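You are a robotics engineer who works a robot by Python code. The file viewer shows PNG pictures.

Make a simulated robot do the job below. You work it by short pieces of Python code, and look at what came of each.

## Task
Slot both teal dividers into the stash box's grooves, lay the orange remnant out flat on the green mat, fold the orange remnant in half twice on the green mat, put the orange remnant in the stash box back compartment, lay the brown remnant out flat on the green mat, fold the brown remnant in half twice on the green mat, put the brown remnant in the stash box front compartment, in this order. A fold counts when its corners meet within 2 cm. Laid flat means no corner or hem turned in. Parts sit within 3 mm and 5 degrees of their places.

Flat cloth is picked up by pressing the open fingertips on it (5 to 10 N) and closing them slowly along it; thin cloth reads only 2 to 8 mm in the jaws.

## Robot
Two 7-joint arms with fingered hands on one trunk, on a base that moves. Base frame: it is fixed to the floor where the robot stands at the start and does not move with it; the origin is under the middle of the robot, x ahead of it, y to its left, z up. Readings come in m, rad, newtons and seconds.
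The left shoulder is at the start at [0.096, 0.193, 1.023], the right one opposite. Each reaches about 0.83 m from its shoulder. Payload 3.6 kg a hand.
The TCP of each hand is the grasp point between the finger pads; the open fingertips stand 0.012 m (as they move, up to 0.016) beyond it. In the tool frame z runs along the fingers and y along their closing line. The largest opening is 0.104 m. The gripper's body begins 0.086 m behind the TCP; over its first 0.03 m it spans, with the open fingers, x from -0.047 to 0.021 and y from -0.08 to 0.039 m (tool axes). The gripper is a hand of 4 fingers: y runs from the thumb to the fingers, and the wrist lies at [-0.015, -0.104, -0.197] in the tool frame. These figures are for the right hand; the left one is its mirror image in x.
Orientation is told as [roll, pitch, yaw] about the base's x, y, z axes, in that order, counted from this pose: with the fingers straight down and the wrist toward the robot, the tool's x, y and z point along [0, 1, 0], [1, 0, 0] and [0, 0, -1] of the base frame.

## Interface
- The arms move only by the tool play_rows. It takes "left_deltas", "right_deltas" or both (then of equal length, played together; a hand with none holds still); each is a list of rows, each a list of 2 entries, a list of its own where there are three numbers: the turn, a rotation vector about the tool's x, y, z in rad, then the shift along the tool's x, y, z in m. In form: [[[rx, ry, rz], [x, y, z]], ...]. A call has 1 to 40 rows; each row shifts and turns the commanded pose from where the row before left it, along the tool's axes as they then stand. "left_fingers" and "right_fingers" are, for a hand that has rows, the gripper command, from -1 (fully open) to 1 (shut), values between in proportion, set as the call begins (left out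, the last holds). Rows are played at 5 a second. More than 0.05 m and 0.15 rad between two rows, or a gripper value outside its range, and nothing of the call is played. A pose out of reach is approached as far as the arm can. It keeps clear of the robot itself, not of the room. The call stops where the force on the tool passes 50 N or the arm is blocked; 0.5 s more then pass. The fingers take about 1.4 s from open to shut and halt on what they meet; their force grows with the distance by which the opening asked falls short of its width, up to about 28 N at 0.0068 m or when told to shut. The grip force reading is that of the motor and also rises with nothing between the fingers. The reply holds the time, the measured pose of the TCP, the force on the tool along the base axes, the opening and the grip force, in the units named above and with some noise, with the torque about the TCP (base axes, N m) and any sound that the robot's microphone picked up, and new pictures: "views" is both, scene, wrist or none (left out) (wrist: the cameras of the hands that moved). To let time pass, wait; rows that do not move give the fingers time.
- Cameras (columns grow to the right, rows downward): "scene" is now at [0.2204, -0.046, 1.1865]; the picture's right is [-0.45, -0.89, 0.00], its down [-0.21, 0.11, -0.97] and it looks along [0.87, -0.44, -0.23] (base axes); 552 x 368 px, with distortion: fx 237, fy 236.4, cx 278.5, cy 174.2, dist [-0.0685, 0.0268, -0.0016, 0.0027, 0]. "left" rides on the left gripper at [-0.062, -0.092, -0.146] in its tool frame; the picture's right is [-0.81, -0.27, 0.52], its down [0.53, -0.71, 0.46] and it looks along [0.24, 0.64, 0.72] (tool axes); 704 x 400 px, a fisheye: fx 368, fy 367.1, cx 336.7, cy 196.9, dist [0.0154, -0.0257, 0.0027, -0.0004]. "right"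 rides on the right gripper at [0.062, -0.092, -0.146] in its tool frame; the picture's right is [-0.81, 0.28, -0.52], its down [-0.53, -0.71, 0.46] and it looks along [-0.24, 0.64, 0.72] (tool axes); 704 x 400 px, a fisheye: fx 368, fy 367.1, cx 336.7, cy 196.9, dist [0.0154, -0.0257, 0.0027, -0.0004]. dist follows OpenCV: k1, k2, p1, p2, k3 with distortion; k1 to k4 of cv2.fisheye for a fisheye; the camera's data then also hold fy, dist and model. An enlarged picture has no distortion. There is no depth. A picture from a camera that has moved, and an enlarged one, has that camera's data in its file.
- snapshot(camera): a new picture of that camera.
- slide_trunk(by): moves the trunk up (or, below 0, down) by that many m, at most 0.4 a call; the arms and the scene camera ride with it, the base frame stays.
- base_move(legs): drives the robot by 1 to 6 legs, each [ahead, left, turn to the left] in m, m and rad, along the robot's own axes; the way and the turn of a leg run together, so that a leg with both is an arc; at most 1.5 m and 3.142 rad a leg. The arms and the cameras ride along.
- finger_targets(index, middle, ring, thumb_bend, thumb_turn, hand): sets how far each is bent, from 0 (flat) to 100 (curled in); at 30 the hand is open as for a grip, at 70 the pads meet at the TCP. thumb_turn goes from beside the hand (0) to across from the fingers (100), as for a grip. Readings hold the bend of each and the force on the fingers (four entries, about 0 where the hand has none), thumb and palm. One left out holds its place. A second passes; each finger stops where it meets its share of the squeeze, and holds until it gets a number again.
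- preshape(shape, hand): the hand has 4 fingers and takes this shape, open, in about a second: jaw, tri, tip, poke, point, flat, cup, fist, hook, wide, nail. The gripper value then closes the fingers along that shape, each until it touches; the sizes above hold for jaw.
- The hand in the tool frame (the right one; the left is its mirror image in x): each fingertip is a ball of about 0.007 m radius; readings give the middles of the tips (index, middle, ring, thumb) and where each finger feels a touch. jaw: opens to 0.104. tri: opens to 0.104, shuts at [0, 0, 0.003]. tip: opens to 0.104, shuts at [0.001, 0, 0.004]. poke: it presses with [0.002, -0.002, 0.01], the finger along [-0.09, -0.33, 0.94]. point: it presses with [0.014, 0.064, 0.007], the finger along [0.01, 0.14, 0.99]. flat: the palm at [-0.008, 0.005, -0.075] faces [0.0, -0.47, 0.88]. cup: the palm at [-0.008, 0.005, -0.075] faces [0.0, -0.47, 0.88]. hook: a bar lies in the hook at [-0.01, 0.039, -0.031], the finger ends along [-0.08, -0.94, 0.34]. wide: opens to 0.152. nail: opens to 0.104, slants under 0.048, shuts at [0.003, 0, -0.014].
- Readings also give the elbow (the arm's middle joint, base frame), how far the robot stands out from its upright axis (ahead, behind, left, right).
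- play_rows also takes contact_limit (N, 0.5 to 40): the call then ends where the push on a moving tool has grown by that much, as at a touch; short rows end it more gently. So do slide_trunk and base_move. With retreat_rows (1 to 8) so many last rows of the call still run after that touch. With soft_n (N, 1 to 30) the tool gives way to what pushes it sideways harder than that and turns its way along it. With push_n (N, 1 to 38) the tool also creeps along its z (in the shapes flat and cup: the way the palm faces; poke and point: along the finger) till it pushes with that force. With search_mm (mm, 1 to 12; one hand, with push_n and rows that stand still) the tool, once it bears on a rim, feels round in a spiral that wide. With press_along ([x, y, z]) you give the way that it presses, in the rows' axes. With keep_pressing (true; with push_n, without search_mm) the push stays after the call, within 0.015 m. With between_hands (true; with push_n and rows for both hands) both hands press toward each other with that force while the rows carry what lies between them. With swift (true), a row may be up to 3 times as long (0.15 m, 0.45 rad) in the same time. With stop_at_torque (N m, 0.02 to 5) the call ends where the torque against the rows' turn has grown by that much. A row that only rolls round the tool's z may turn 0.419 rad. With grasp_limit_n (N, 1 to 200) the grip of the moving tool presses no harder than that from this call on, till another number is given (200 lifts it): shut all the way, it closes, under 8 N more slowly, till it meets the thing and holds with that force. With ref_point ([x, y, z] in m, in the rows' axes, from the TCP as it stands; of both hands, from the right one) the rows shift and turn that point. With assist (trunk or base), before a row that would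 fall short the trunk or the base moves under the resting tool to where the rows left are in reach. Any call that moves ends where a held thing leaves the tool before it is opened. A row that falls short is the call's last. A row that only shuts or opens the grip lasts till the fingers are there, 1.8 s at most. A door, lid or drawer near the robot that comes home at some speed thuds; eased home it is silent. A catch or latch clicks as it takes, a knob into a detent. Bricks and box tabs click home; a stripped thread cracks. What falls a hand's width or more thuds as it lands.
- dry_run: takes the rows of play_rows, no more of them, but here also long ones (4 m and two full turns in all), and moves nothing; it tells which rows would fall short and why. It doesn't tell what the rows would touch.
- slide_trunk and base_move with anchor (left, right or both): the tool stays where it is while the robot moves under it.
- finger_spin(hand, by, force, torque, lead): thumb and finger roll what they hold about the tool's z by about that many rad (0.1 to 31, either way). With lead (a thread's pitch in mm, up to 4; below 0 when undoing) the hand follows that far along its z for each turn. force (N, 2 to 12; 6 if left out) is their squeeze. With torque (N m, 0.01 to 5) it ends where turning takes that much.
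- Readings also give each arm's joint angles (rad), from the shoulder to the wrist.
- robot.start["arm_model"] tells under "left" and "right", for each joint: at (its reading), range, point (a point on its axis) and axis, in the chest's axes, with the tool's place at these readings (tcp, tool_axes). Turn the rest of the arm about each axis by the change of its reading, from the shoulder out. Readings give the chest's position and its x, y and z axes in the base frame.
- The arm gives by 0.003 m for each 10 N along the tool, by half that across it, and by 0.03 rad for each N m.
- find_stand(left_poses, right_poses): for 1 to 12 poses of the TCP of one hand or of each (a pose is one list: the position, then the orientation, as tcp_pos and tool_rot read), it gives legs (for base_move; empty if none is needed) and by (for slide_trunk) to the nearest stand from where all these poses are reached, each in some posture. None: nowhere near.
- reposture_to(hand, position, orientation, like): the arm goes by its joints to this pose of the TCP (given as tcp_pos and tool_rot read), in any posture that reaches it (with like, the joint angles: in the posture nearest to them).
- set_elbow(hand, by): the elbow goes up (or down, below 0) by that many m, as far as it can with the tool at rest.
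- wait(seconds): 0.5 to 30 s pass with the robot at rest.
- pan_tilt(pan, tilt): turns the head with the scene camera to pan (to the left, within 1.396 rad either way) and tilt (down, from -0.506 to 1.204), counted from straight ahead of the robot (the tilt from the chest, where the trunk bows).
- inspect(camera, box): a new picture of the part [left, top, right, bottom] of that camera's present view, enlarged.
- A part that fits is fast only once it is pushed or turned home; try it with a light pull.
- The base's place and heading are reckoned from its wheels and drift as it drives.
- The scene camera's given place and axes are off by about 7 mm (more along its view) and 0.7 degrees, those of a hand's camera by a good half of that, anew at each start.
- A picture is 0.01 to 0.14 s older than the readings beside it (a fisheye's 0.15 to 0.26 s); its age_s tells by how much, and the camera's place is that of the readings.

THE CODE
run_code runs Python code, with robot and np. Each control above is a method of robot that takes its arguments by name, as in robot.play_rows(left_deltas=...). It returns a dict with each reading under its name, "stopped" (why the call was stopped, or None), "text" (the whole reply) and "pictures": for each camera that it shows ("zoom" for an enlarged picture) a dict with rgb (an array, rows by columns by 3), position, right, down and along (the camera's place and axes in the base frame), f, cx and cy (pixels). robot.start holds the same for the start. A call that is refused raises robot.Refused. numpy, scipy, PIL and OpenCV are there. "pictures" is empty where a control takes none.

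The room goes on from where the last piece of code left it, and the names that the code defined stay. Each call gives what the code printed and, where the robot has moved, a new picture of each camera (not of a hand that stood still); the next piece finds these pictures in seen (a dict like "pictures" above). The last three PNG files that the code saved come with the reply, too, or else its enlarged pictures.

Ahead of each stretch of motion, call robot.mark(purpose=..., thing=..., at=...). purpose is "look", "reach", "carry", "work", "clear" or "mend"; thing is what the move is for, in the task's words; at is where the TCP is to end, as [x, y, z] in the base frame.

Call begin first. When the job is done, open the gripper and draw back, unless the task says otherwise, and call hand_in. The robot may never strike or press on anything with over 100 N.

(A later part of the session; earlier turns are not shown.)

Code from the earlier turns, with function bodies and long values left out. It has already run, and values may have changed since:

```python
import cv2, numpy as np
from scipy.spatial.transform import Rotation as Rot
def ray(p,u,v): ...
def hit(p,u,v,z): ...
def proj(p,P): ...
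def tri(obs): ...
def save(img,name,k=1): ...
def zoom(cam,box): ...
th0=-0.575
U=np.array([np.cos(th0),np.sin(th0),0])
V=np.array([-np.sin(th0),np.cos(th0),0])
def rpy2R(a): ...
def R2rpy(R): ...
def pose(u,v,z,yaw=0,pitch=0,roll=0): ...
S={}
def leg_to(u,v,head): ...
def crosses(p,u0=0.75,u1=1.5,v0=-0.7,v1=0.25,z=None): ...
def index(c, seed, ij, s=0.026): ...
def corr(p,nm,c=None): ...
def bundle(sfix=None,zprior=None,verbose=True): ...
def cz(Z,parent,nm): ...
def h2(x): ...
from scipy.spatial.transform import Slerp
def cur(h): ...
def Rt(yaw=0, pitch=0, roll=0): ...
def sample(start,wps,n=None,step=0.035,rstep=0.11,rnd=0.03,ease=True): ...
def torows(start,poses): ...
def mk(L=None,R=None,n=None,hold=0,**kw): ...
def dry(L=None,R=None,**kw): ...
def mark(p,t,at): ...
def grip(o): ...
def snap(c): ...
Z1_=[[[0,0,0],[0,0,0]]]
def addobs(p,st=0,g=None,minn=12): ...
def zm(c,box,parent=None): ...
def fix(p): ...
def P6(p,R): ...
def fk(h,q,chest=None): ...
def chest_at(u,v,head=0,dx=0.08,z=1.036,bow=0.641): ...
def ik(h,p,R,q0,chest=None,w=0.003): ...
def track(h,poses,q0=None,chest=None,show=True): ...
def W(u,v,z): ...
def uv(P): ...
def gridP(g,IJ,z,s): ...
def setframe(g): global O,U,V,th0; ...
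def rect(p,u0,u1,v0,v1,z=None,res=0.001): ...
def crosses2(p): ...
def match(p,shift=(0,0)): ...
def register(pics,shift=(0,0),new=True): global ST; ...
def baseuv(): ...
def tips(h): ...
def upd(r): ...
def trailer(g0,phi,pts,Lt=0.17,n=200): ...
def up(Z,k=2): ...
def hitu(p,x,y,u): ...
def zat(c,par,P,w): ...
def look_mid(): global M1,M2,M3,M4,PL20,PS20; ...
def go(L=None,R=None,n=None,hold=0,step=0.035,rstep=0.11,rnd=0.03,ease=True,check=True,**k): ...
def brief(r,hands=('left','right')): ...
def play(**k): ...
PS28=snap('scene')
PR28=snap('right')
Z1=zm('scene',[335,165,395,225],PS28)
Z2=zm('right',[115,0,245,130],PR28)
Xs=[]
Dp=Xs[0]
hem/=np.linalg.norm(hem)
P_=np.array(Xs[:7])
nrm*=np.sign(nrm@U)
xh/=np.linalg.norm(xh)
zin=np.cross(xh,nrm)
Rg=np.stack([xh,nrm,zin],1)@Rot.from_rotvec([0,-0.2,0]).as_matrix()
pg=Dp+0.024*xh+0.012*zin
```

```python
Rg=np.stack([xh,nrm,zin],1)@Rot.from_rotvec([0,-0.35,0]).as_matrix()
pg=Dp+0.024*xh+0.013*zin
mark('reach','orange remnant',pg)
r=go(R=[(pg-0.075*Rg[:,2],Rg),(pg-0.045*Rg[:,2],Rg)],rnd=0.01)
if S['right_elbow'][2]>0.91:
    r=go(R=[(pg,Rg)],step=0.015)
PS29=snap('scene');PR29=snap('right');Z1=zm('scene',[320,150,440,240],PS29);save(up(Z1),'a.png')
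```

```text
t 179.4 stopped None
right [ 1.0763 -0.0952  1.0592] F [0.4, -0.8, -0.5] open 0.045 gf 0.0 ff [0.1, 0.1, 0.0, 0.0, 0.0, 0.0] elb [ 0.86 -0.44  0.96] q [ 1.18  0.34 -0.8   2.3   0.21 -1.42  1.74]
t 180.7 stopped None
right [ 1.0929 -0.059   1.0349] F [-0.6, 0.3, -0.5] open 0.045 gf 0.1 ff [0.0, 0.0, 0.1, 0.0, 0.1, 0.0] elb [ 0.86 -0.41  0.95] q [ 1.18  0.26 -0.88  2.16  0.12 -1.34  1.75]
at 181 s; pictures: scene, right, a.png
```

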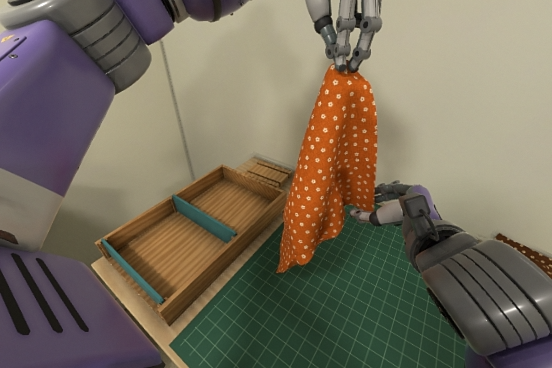

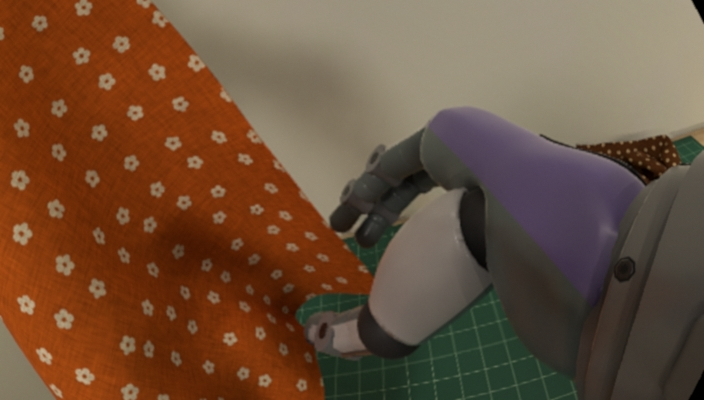

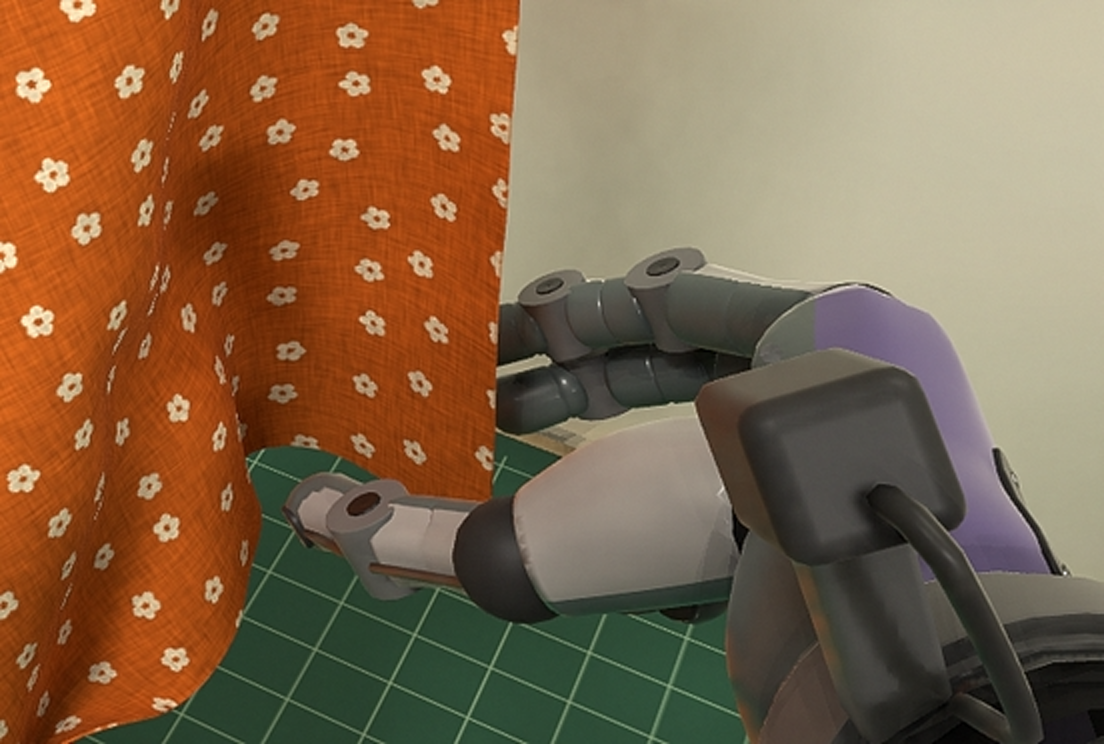

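```python
mark('work','orange remnant',W(1.07,-0.19,1.20))
r=play(right_deltas=Z1_,right_fingers=1,grasp_limit_n=16)
print(S['right_fingertips'])
pl,Rl=cur('left');pr,Rr=cur('right');print(np.linalg.norm(pl-pr))
plE=W(1.07,0.04,1.20);RlE=Rt(-1.45,0.45);RrE=Rt(0.15,0.35)
d0=pr-pl;a0=np.arctan2(-(d0@V),-d0[2]);L_=[];R_=[]
for f in np.linspace(0,1,7)[1:]:
    a=a0+(np.pi/2-a0)*f; l=pl+(plE-pl)*f
    L_.append((l,Slerp([0,1],Rot.from_matrix([Rl,RlE]))(f).as_matrix()))
    R_.append((l+0.226*(-np.sin(a)*V+np.array([0,0,-np.cos(a)]))+(d0@U)*(1-f)*U,Slerp([0,1],Rot.from_matrix([Rr,RrE]))(f).as_matrix()))
r=go(L=L_,R=R_,n=16,rnd=0.01,hold=2)
PS29=snap('scene');Z1=zm('scene',[280,70,552,330],PS29);save(up(Z1),'a.png')
```

```text
t 183.8 stopped None
right [ 1.0928 -0.0594  1.0351] F [0.3, -0.3, 0.4] open 0.0001 gf 10.6 ff [0.0, 0.1, 0.0, 0.1, 0.0, 0.0] elb [ 0.86 -0.41  0.95] q [ 1.18  0.26 -0.88  2.16  0.12 -1.34  1.75]
[[0.0098, 0.0021, 0.0041], [-0.008, 0.0033, 0.0061], [-0.0243, -0.0076, -0.0547], [0.0005, -0.0096, 0.0053]]
0.2360758776325952
t 188.1 stopped None
left [1.0701 0.0408 1.2005] F [-1.2, -1.9, -0.2] open 0.0 gf 16.0 ff [0.0, 0.1, 0.1, 0.1, 0.0, 0.1] elb [0.8  0.3  1.24] q [-0.68  2.02  1.48  1.48  2.68 -1.28 -1.06]
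right [ 1.0677 -0.1854  1.1984] F [1.9, 1.4, -0.1] open 0.0001 gf 16.2 ff [0.1, 0.1, 0.0, 0.1, 0.1, 0.0] elb [ 0.93 -0.48  1.22] q [ 2.12  0.49 -1.02  2.15  0.92 -1.84  1.22]
at 189 s; pictures: scene, right, left, a.png
```

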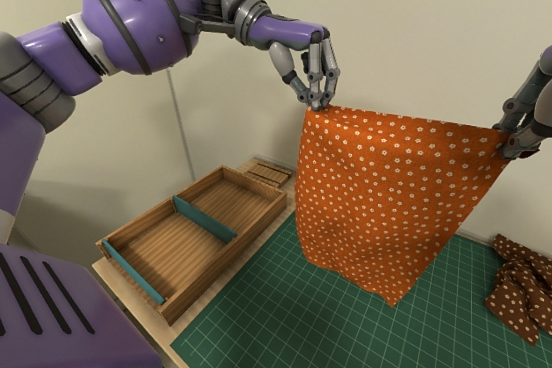

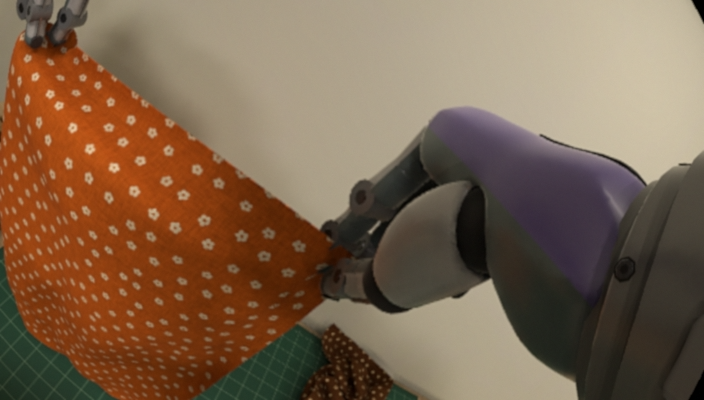

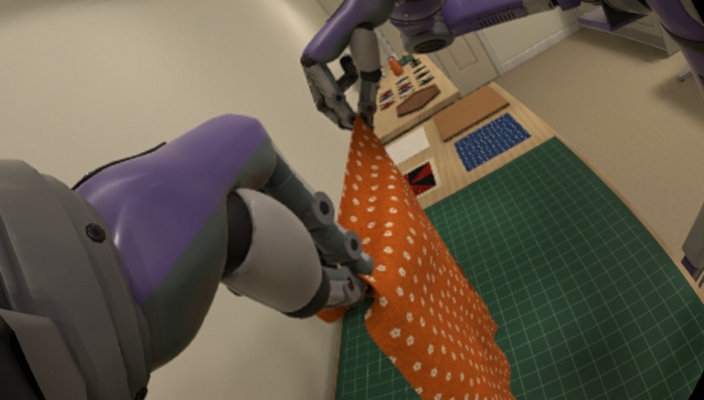

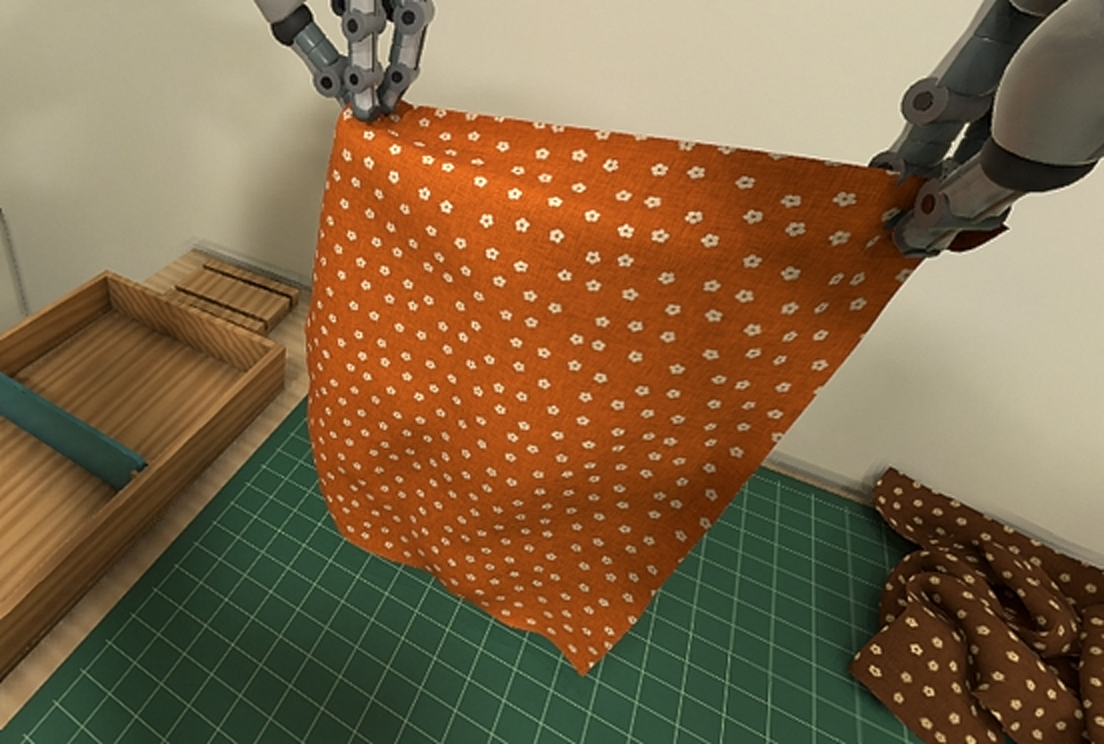

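```python
PS29=snap('scene');PR29=snap('right');PL29=snap('left')
Z1=zm('scene',[280,200,420,315],PS29);Z2=zm('right',[0,200,200,400],PR29);save(up(Z1),'a.png');save(Z2['rgb'],'b.png')
def hitn(p,x,y,u):return hitu(p,x,y,u)
print(hitu(PS29,393,306,1.07),hitu(PS29,305,259,1.07),hitu(PS29,297,238,1.07))
```

```text
[ 1.07   -0.1688  0.8275] [1.07   0.0329 0.8292] [1.07   0.0581 0.8881]
at 189 s; pictures: a.png, b.png
```

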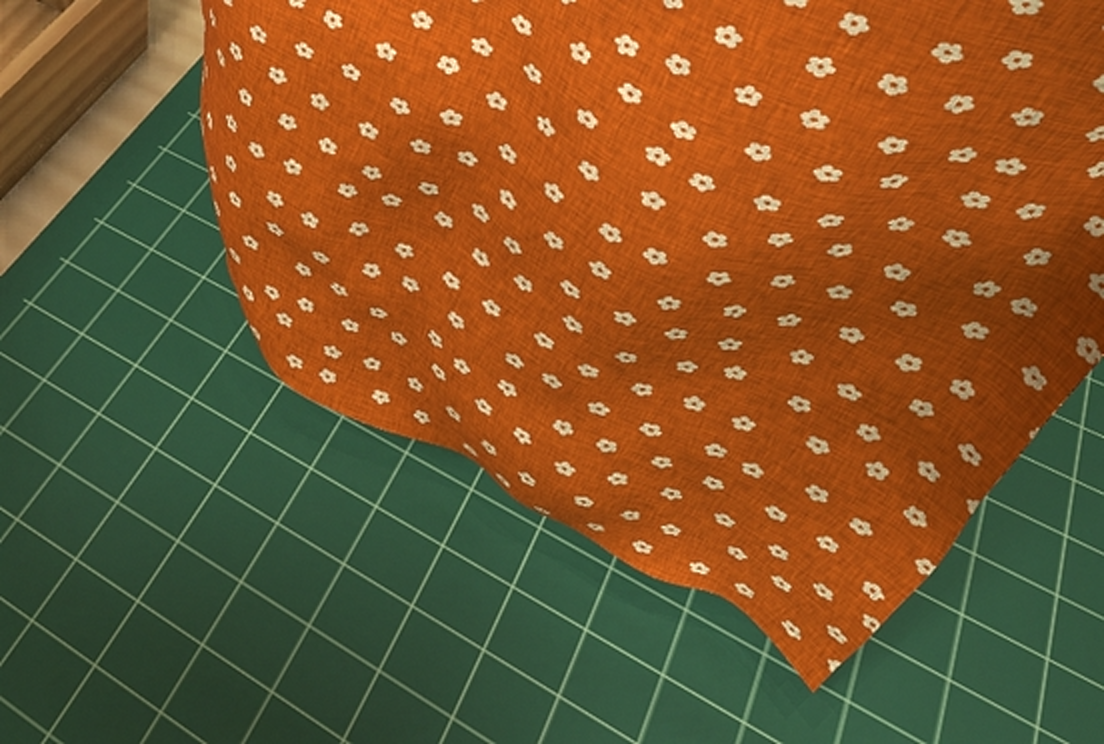

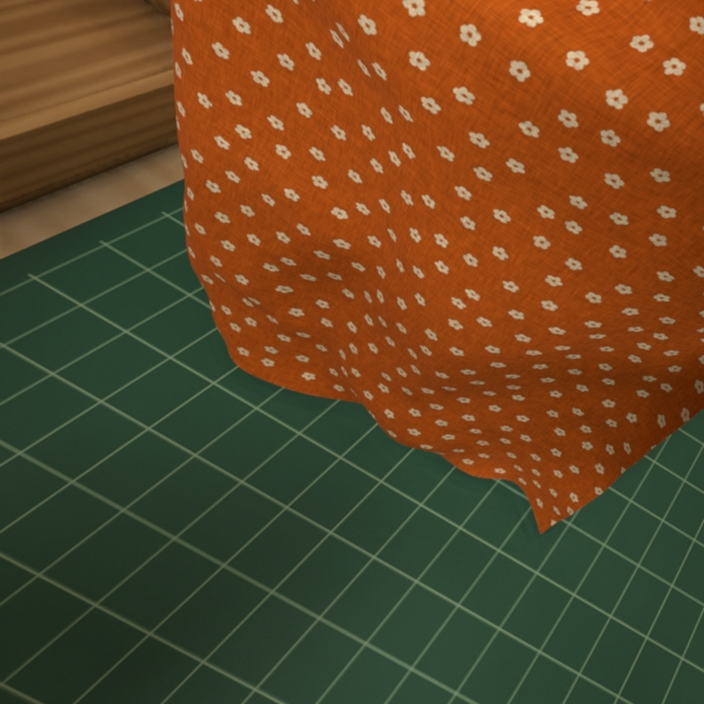

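```python
X,e=tri([(Z1,h2(815),h2(693)),(Z2,541,535)]);print('C',uv(X),e)
mark('work','orange remnant',W(1.28,0.02,0.84))
r=go(L=[(W(1.055,0.025,1.225),Rt(-1.35,0.4))],R=[(W(1.055,-0.198,1.225),Rt(0.15,0.4))],n=5)
r=upd(robot.base_move(legs=[leg_to(0.34,-0.157,th0-0.01)]));brief(r);print(baseuv())
PS30=snap('scene');Z1=zm('scene',[280,170,480,368],PS30);save(up(Z1),'a.png')
```

```text
C [ 1.0541 -0.1661  0.844 ] [0.0008, 0.0008]
t 190.0 stopped None
left [1.0546 0.0248 1.2253] F [-2.0, -1.9, 0.5] open 0.0 gf 16.2 ff [0.0, 0.0, 0.1, 0.0, 0.0, 0.0] elb [0.78 0.3  1.25] q [-0.56  2.    1.47  1.61  2.58 -1.2  -0.83]
right [ 1.0541 -0.198   1.2245] F [2.0, 2.5, 0.2] open 0.0001 gf 16.4 ff [0.0, 0.0, 0.0, 0.0, 0.1, 0.0] elb [ 0.91 -0.5   1.25] q [ 2.26  0.57 -1.07  2.19  1.02 -1.78  1.26]
t 192.5 stopped None
left [0.8154 0.0245 1.2242] F [-2.3, -2.2, -0.4] open 0.0 gf 16.1 ff [0.0, 0.1, 0.0, 0.0, 0.0, 0.1] elb [0.55 0.3  1.25] q [-0.56  2.01  1.47  1.61  2.57 -1.21 -0.83]
right [ 0.8179 -0.1988  1.2259] F [1.1, 2.5, -0.6] open 0.0001 gf 15.8 ff [0.1, 0.0, 0.0, 0.0, 0.0, 0.0] elb [ 0.67 -0.5   1.25] q [ 2.26  0.57 -1.07  2.19  1.02 -1.78  1.26]
[ 0.3396 -0.1603 -0.009 ]
at 193 s; pictures: scene, right, left, a.png
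```

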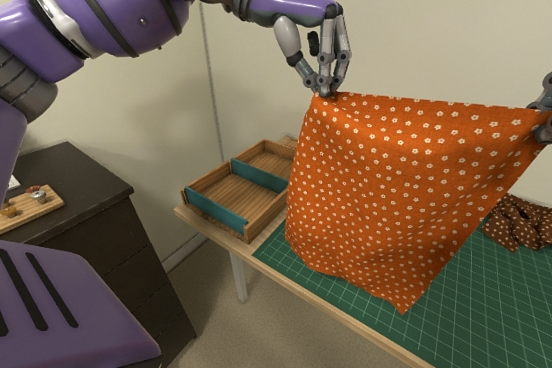

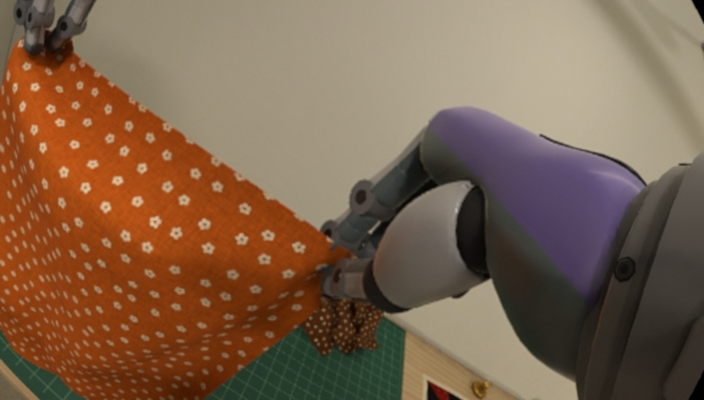

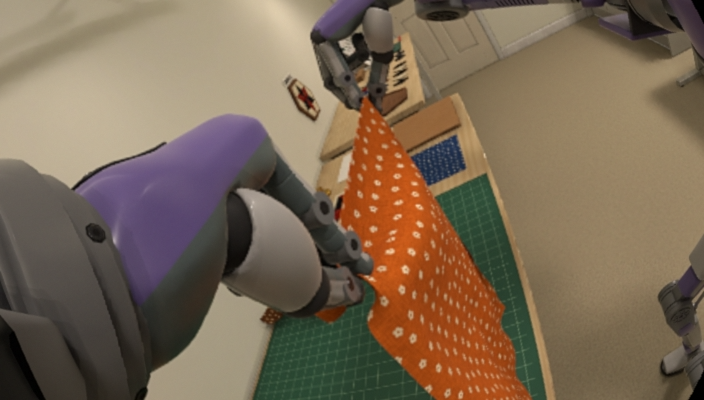

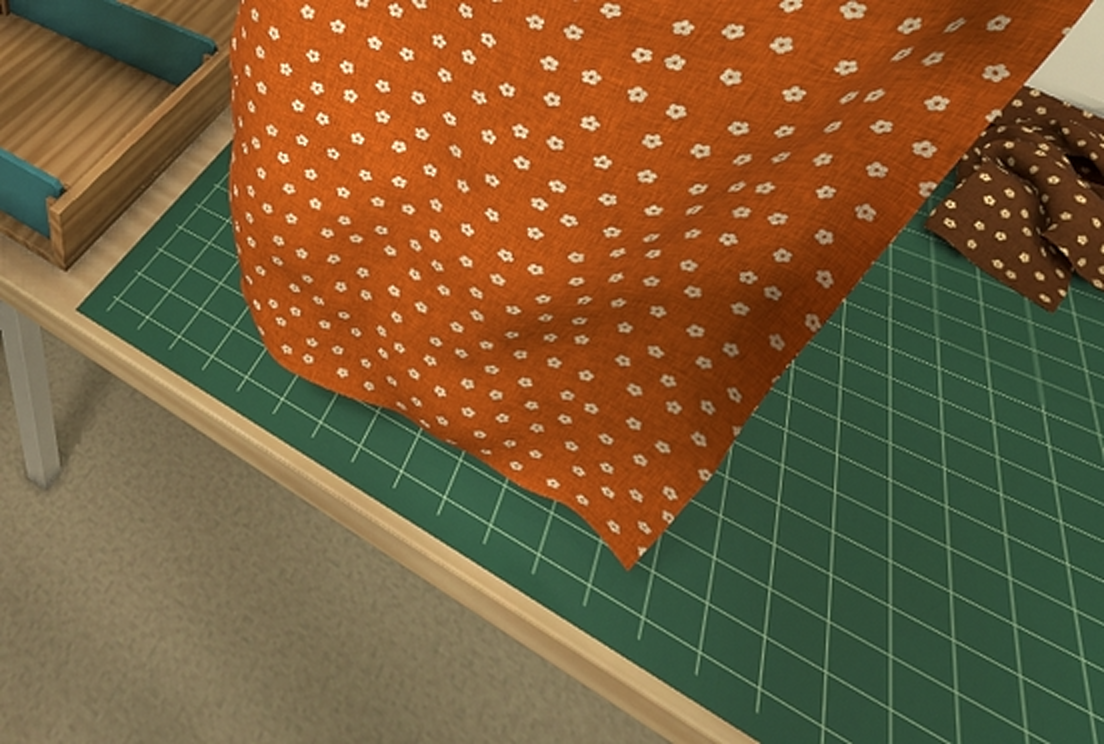

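```python
pth=[(0.825,1.18),(0.885,1.148),(0.985,1.055)]
L_=[(W(u_,0.024,z_),Rt(-1.3+0.1*i,0.35-0.05*i)) for i,(u_,z_) in enumerate(pth)]
R_=[(W(u_,-0.197,z_),Rt(0.12,0.35-0.05*i)) for i,(u_,z_) in enumerate(pth)]
r=go(L=L_,R=R_,step=0.022,rnd=0.015)
PS30=snap('scene');Z1=zm('scene',[260,170,480,368],PS30);save(up(Z1),'a.png')
```

```text
t 198.8 stopped None
left [0.9853 0.0235 1.0545] F [-2.0, -2.1, 0.0] open 0.0 gf 16.1 ff [0.0, 0.1, 0.0, 0.0, 0.0, 0.0] elb [0.65 0.23 1.22] q [-0.88  2.37  1.33  1.1   2.47 -0.98 -1.02]
right [ 0.9838 -0.1973  1.0543] F [3.1, 1.3, -1.0] open 0.0001 gf 15.9 ff [0.1, 0.1, 0.1, 0.1, 0.0, 0.0] elb [ 0.69 -0.48  1.15] q [ 1.96  0.48 -1.3   1.65  0.74 -1.32  1.03]
at 199 s; pictures: scene, right, left, a.png
```

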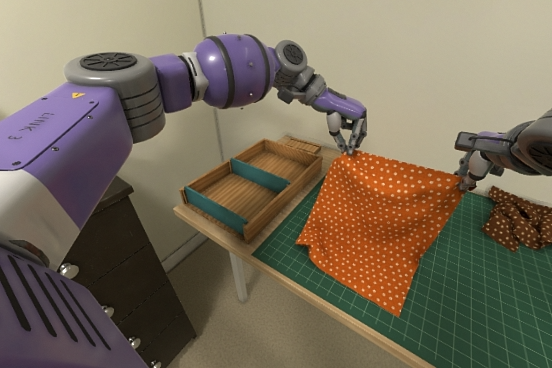

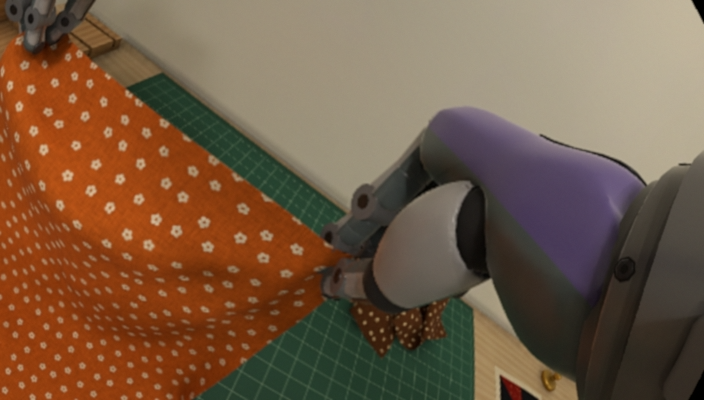

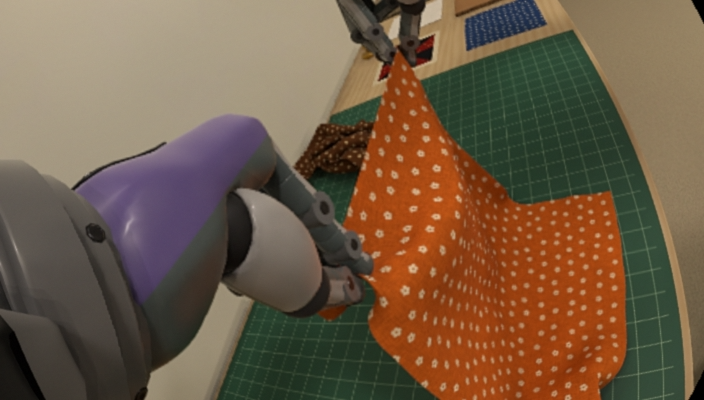

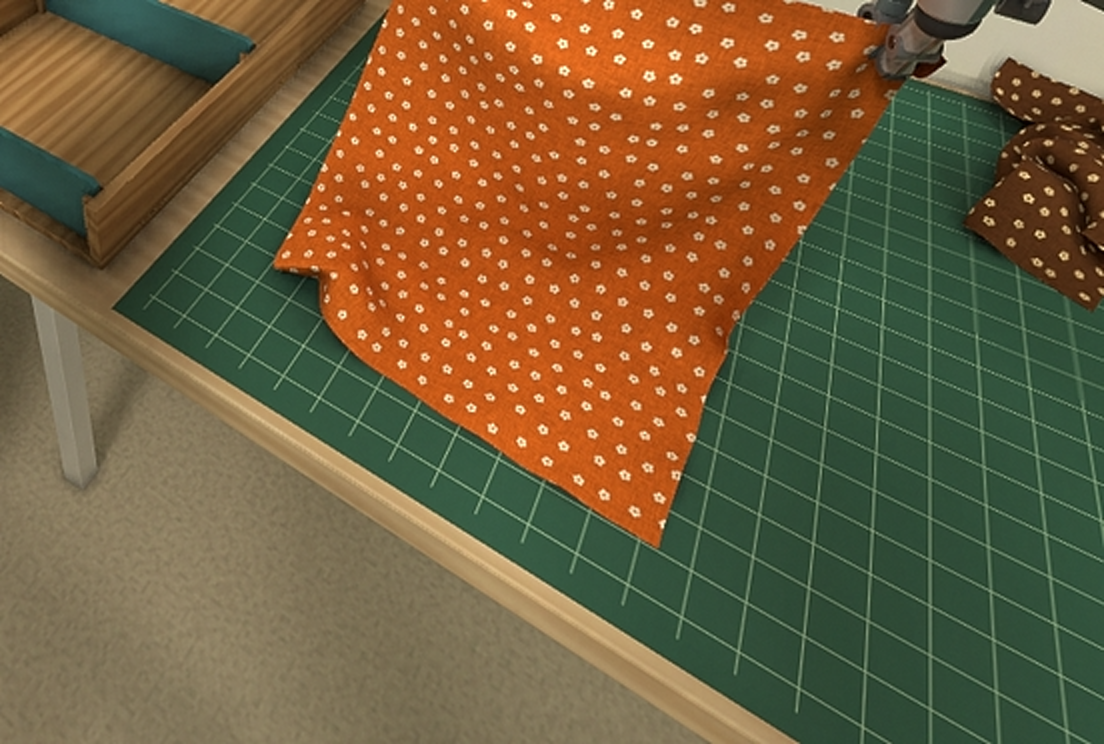

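```python
r=upd(robot.base_move(legs=[leg_to(0.43,-0.16,th0-0.01)]));brief(r);print(baseuv())
PS30=snap('scene');Z1=zm('scene',[260,200,380,290],PS30);save(up(Z1),'a.png')
```

```text
t 201.2 stopped None
left [1.0774 0.023  1.055 ] F [-1.2, -2.0, -0.3] open 0.0 gf 16.0 ff [0.1, 0.0, 0.0, 0.0, 0.0, 0.0] elb [0.74 0.23 1.22] q [-0.88  2.37  1.33  1.1   2.47 -0.98 -1.02]
right [ 1.0751 -0.198   1.0539] F [1.8, 1.8, -0.4] open 0.0001 gf 16.0 ff [0.1, 0.0, 0.0, 0.0, 0.0, 0.0] elb [ 0.79 -0.47  1.15] q [ 1.96  0.48 -1.3   1.66  0.74 -1.32  1.04]
[ 0.4292 -0.1605 -0.012 ]
at 202 s; pictures: scene, right, left, a.png
```

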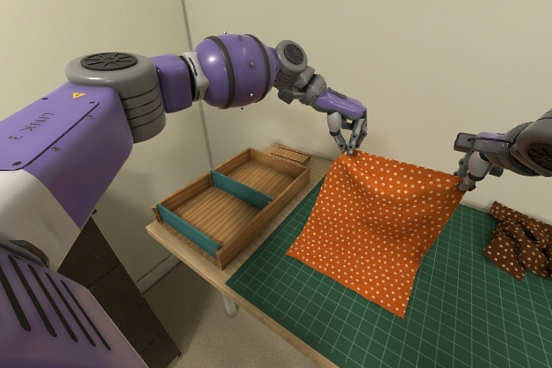

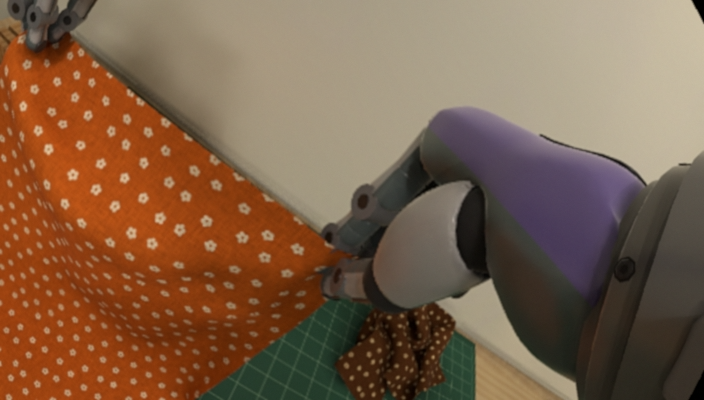

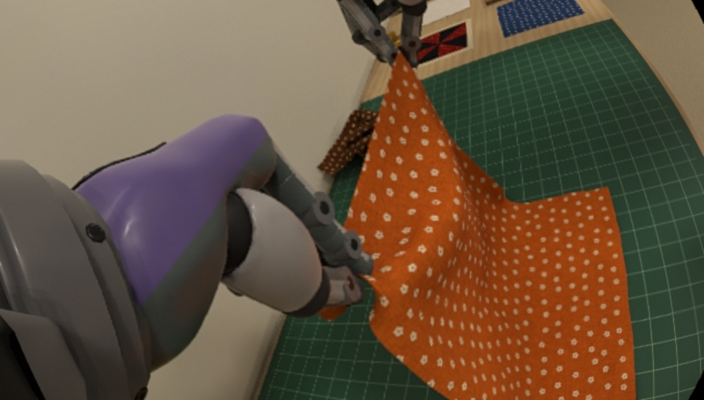

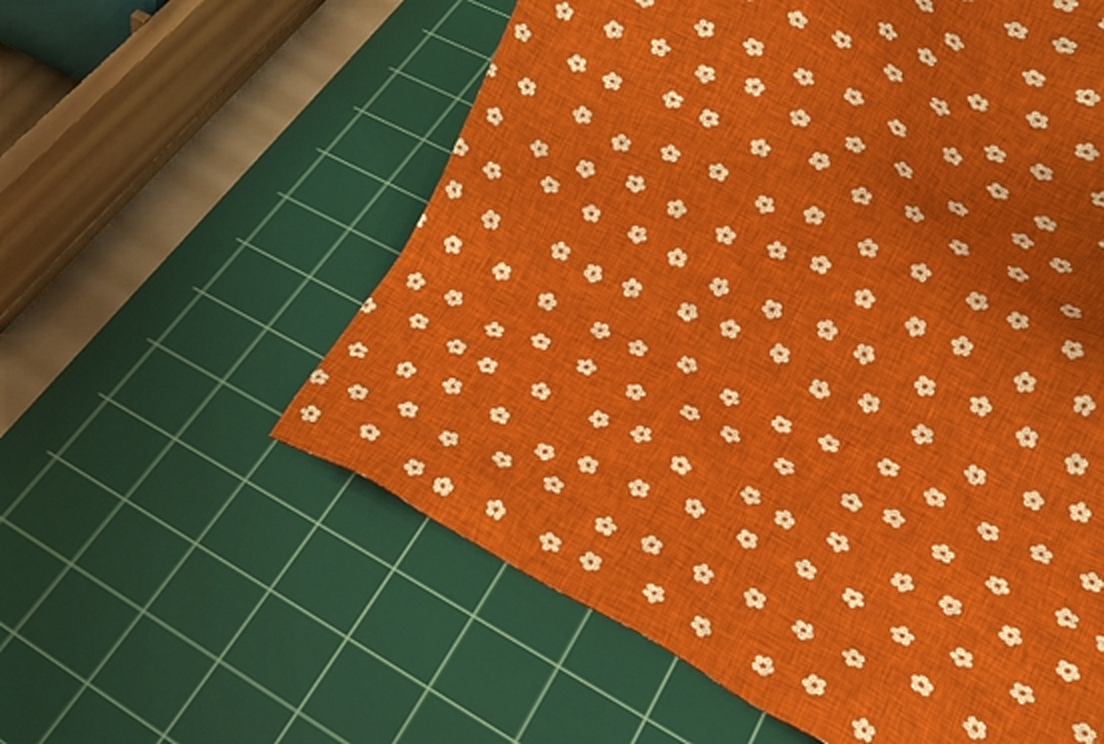

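```python
r=upd(robot.base_move(legs=[leg_to(0.60,-0.15,th0-0.01)],anchor='both'));brief(r);print(baseuv())
PS31=snap('scene');PR31=snap('right');PL31=snap('left')
register([PS31,PL31]);print(baseuv())
save(rect(fix(PS31),0.75,1.4,-0.45,0.25),'a.png')
```

```text
t 206.4 stopped None
left [1.077  0.0215 1.0547] F [-0.8, -2.5, 0.3] open 0.0 gf 15.9 ff [0.0, 0.1, 0.1, 0.0, 0.0, 0.0] elb [0.79 0.33 1.22] q [-0.61  1.89  1.15  2.    2.17 -0.74 -0.59]
right [ 1.0752 -0.1971  1.0537] F [1.5, 2.1, 0.0] open 0.0001 gf 15.6 ff [0.0, 0.0, 0.0, 0.0, 0.0, 0.0] elb [ 0.93 -0.51  1.15] q [ 1.93  0.65 -1.27  2.35  0.75 -1.71  1.39]
[ 0.6047 -0.1474 -0.006 ]
scene 121 61 seen minus expected mm [-1.2116 -0.3293] [2. 0.] [22. 18.]
left 581 169 seen minus expected mm [-1.548   0.8731] [8. 4.] [22. 27.]
g [ 1.3562  0.1274 -0.0081] rms 0.4008832310231388
[ 0.6063 -0.1483 -0.0058]
at 207 s; pictures: scene, a.png
```

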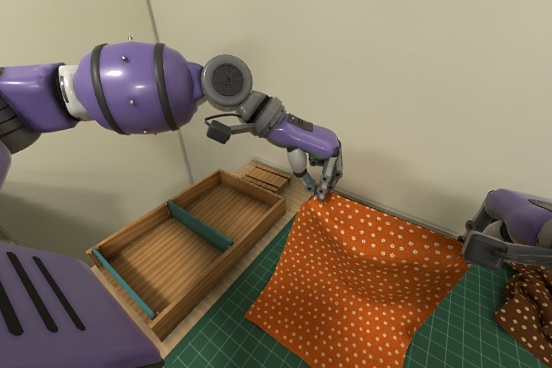

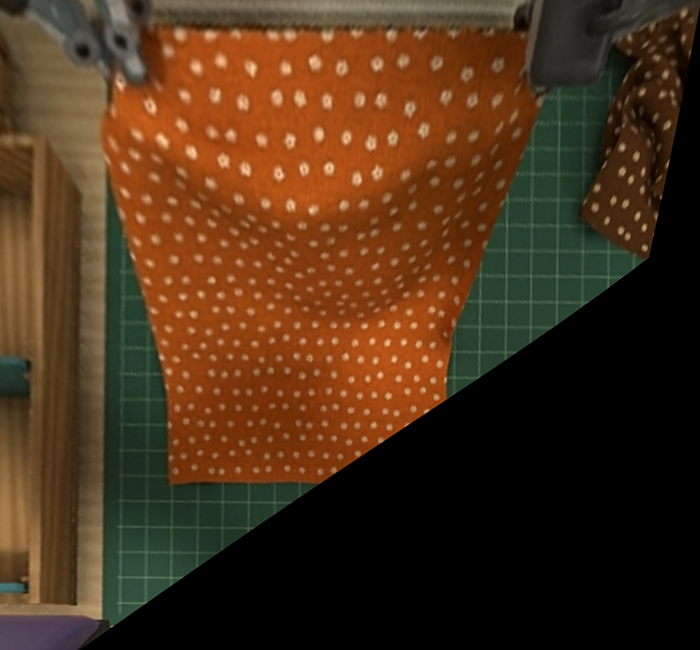

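```python
print('cam',uv(PS31['position']),np.arcsin(-PS31['along'][2]),S['head pan, tilt'])
pth=[(1.17,0.96),(1.245,0.875),(1.276,0.839)]
L_=[(W(u_,0.035+0.007*i,z_),Rt(-1.0+0.05*i,0.2-0.07*i)) for i,(u_,z_) in enumerate(pth)]
R_=[(W(u_,-0.185+0.007*i,z_),Rt(0.1,0.22-0.03*i)) for i,(u_,z_) in enumerate(pth)]
dry(L=L_,R=R_)
r=go(L=L_,R=R_,step=0.022,rnd=0.015)
r=upd(robot.pan_tilt(pan=0.15,tilt=min(1.2,0.6+0.92-float(np.arcsin(-PS31['along'][2])))))
PS32=snap('scene');print(np.arcsin(-PS32['along'][2]));Z1=zm('scene',[120,30,440,330],PS32);save(up(Z1),'a.png')
```

```text
cam [ 0.778  -0.0938  1.3067] 0.60744716728081 [0.6, 0.599]
left hand would fall short: row 11 (row 11: joint 1, 2 at its end (1 is at the shoulder); short by 0.006 m and 0.017 rad; another posture of the arm reaches the last pose; with assist the robot looks for a place from which the rows are in reach)
left fingertips at the last pose, as now bent (base frame): [[1.088, -0.649, 0.836], [1.106, -0.652, 0.834], [1.121, -0.639, 0.903], [1.098, -0.64, 0.834]]
right fingertips at the last pose, as now bent (base frame): [[0.984, -0.825, 0.834], [0.975, -0.845, 0.834], [0.953, -0.851, 0.903], [0.972, -0.833, 0.833]]
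Traceback (most recent call last):
  File "code91", line 7, in <module>
    r=go(L=L_,R=R_,step=0.022,rnd=0.015)
  File "code70", line 6, in go
    if 'every row is in reach' not in t: raise RuntimeError(t)
                                         ^^^^^^^^^^^^^^^^^^^^^
RuntimeError: left hand would fall short: row 17 (row 17: joint 1, 2 at its end (1 is at the shoulder); short by 0.005 m and 0.0 rad; another posture of the arm reaches the last pose; with assist the robot looks for a place from which the rows are in reach)
left fingertips at the last pose, as now bent (base frame): [[1.088, -0.649, 0.836], [1.106, -0.652, 0.834], [1.121, -0.639, 0.903], [1.098, -0.64, 0.834]]
right fingertips at the last pose, as now bent (base frame): [[0.984, -0.826, 0.835], [0.975, -0.846, 0.834], [0.953, -0.851, 0.903], [0.973, -0.833, 0.833]]
at 207 s; pictures: scene
```

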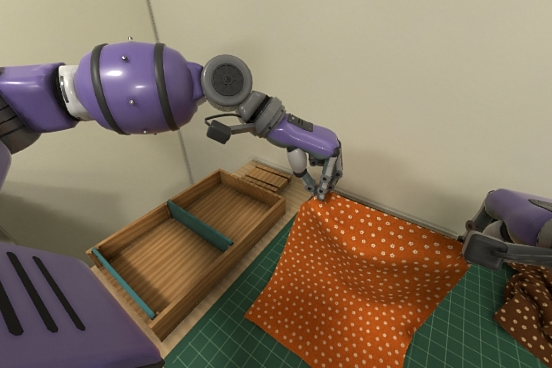

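```python
L_=[(W(u_,0.035+0.007*i,z_),Rt(-1.0+0.13*i,0.22)) for i,(u_,z_) in enumerate(pth)]
r=go(L=L_,R=R_,step=0.022,rnd=0.015)
r=upd(robot.pan_tilt(pan=0.15,tilt=0.92))
PS32=snap('scene');print(np.arcsin(-PS32['along'][2]));Z1=zm('scene',[120,30,440,330],PS32);save(up(Z1),'a.png')
PL32=snap('left');PR32=snap('right')
save(np.hstack([zm('left',[250,170,470,390],PL32)['rgb'],zm('right',[234,170,454,390],PR32)['rgb']]),'b.png')
```

```text
t 210.7 stopped None
left [1.2775 0.0481 0.8383] F [-1.7, -2.5, 1.6] open 0.0 gf 15.7 ff [0.1, 0.0, 0.0, 0.0, 0.0, 0.0] elb [0.93 0.22 1.14] q [-1.18  2.46  1.08  1.06  2.72 -0.38 -1.15]
right [ 1.2763 -0.1703  0.8378] F [1.4, 2.8, -0.2] open 0.0001 gf 16.0 ff [0.0, 0.1, 0.0, 0.0, 0.0, 0.0] elb [ 0.95 -0.41  1.06] q [ 1.66  0.31 -1.46  1.26  0.51 -0.98  1.11]
0.9267085934719888
at 212 s; pictures: scene, right, left, a.png, b.png
```

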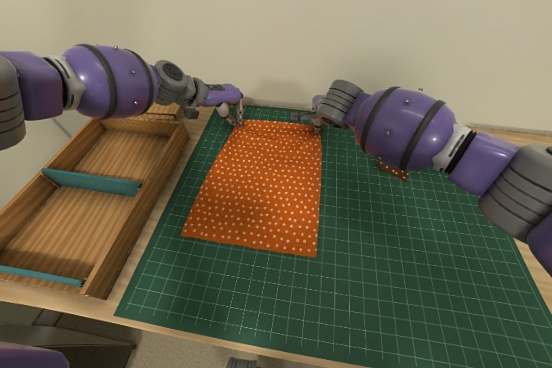

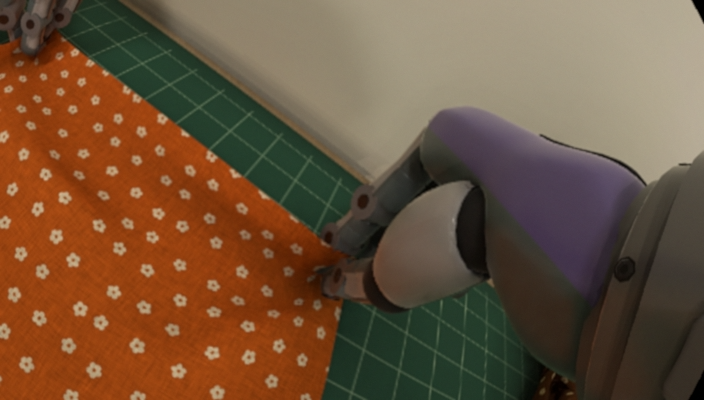

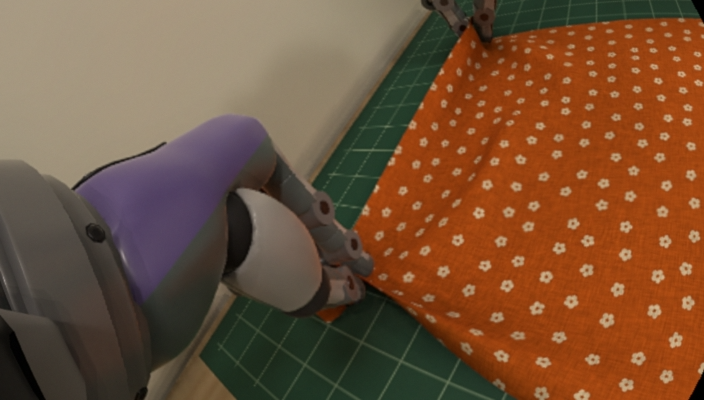

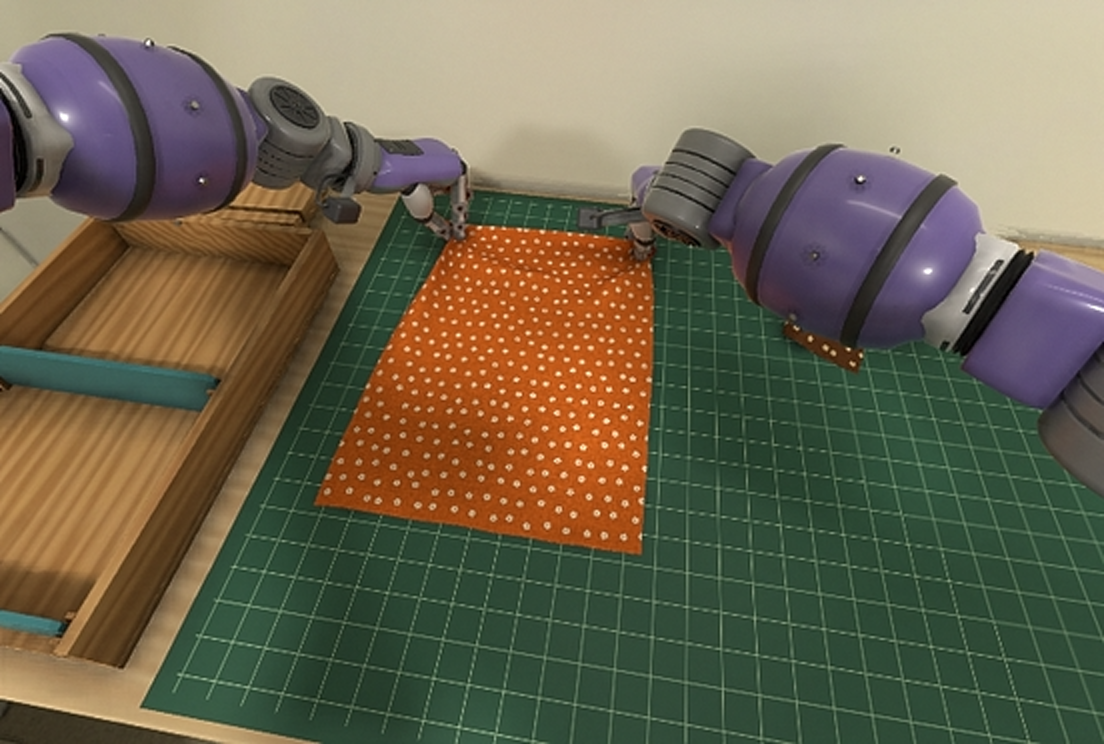

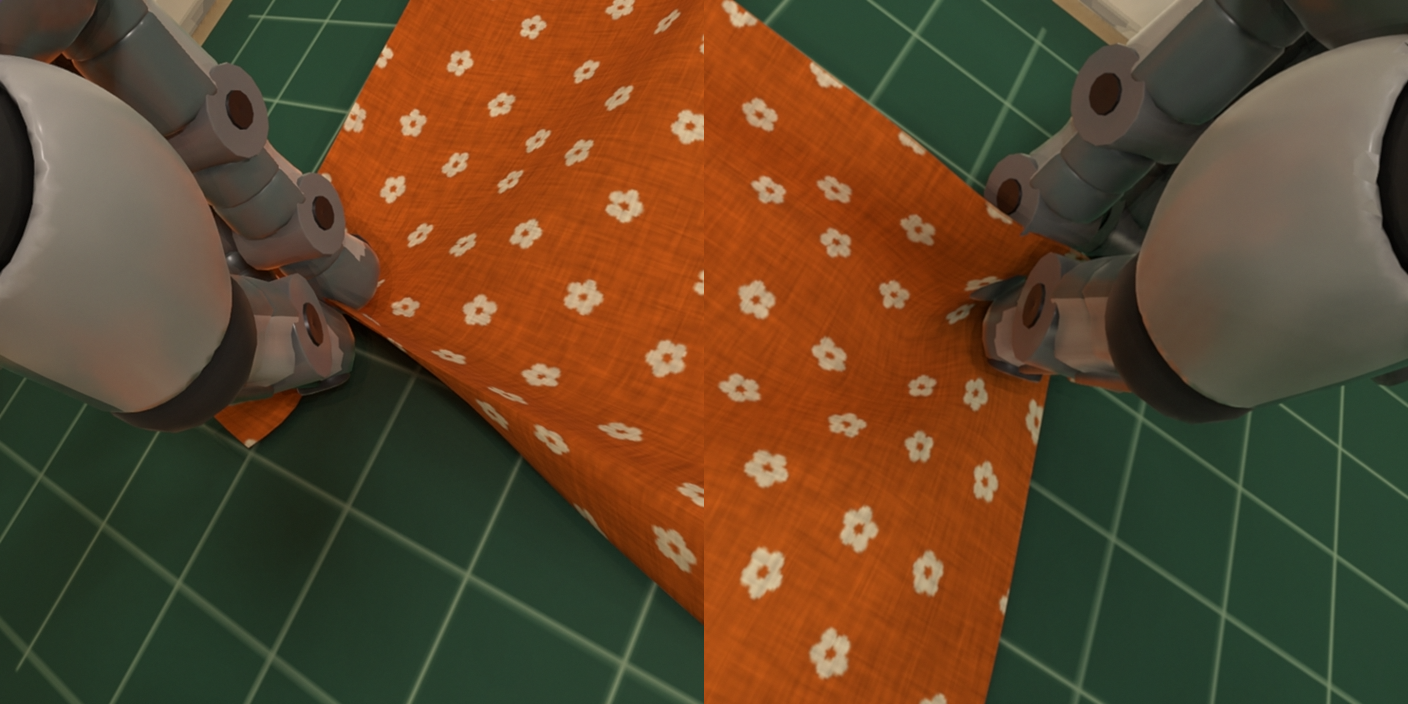

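```python
mark('clear','orange remnant',W(1.24,0.06,0.91))
r=play(left_deltas=Z1_,right_deltas=Z1_,left_fingers=grip(0.03),right_fingers=grip(0.03))
r=go(L=[(W(1.275,0.055,0.875),Rt(-0.7,0.22)),(W(1.2,0.07,0.92),Rt(-0.4,0.15))],R=[(W(1.28,-0.175,0.875),Rt(0.1,0.16)),(W(1.2,-0.19,0.92),Rt(0.05,0.1))],step=0.025,rnd=0.015,left_fingers=grip(0.046),right_fingers=grip(0.046))
PS33=snap('scene');PL33=snap('left');PR33=snap('right')
save(rect(PS33,0.85,1.38,-0.35,0.2,res=0.0007),'a.png')
save(np.hstack([zm('left',[280,60,600,380],PL33)['rgb'],zm('right',[104,60,424,380],PR33)['rgb']]),'b.png')
```

```text
t 213.2 stopped None
left [1.2773 0.0489 0.8391] F [-0.1, 0.7, -0.5] open 0.0328 gf 0.0 ff [0.0, 0.0, 0.1, 0.1, 0.0, 0.0] elb [0.93 0.22 1.14] q [-1.17  2.46  1.08  1.07  2.71 -0.38 -1.15]
right [ 1.2762 -0.1724  0.8377] F [-1.0, -0.4, 0.3] open 0.0307 gf 0.1 ff [0.1, 0.0, 0.0, 0.0, 0.1, 0.1] elb [ 0.95 -0.41  1.06] q [ 1.66  0.31 -1.46  1.26  0.5  -0.98  1.11]
t 215.5 stopped None
left [1.1993 0.0714 0.9193] F [-0.7, 0.3, 0.9] open 0.0457 gf 0.1 ff [0.0, 0.0, 0.0, 0.0, 0.0, 0.0] elb [0.9  0.21 1.31] q [-0.44  2.56  0.24  1.76  2.73  0.13 -0.47]
right [ 1.1996 -0.19    0.9209] F [0.4, -0.1, -0.3] open 0.0453 gf 0.0 ff [0.0, 0.1, 0.0, 0.0, 0.0, 0.1] elb [ 0.95 -0.47  1.1 ] q [ 1.77  0.5  -1.42  1.73  0.64 -1.32  1.22]
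at 215 s; pictures: scene, right, left, a.png, b.png
```

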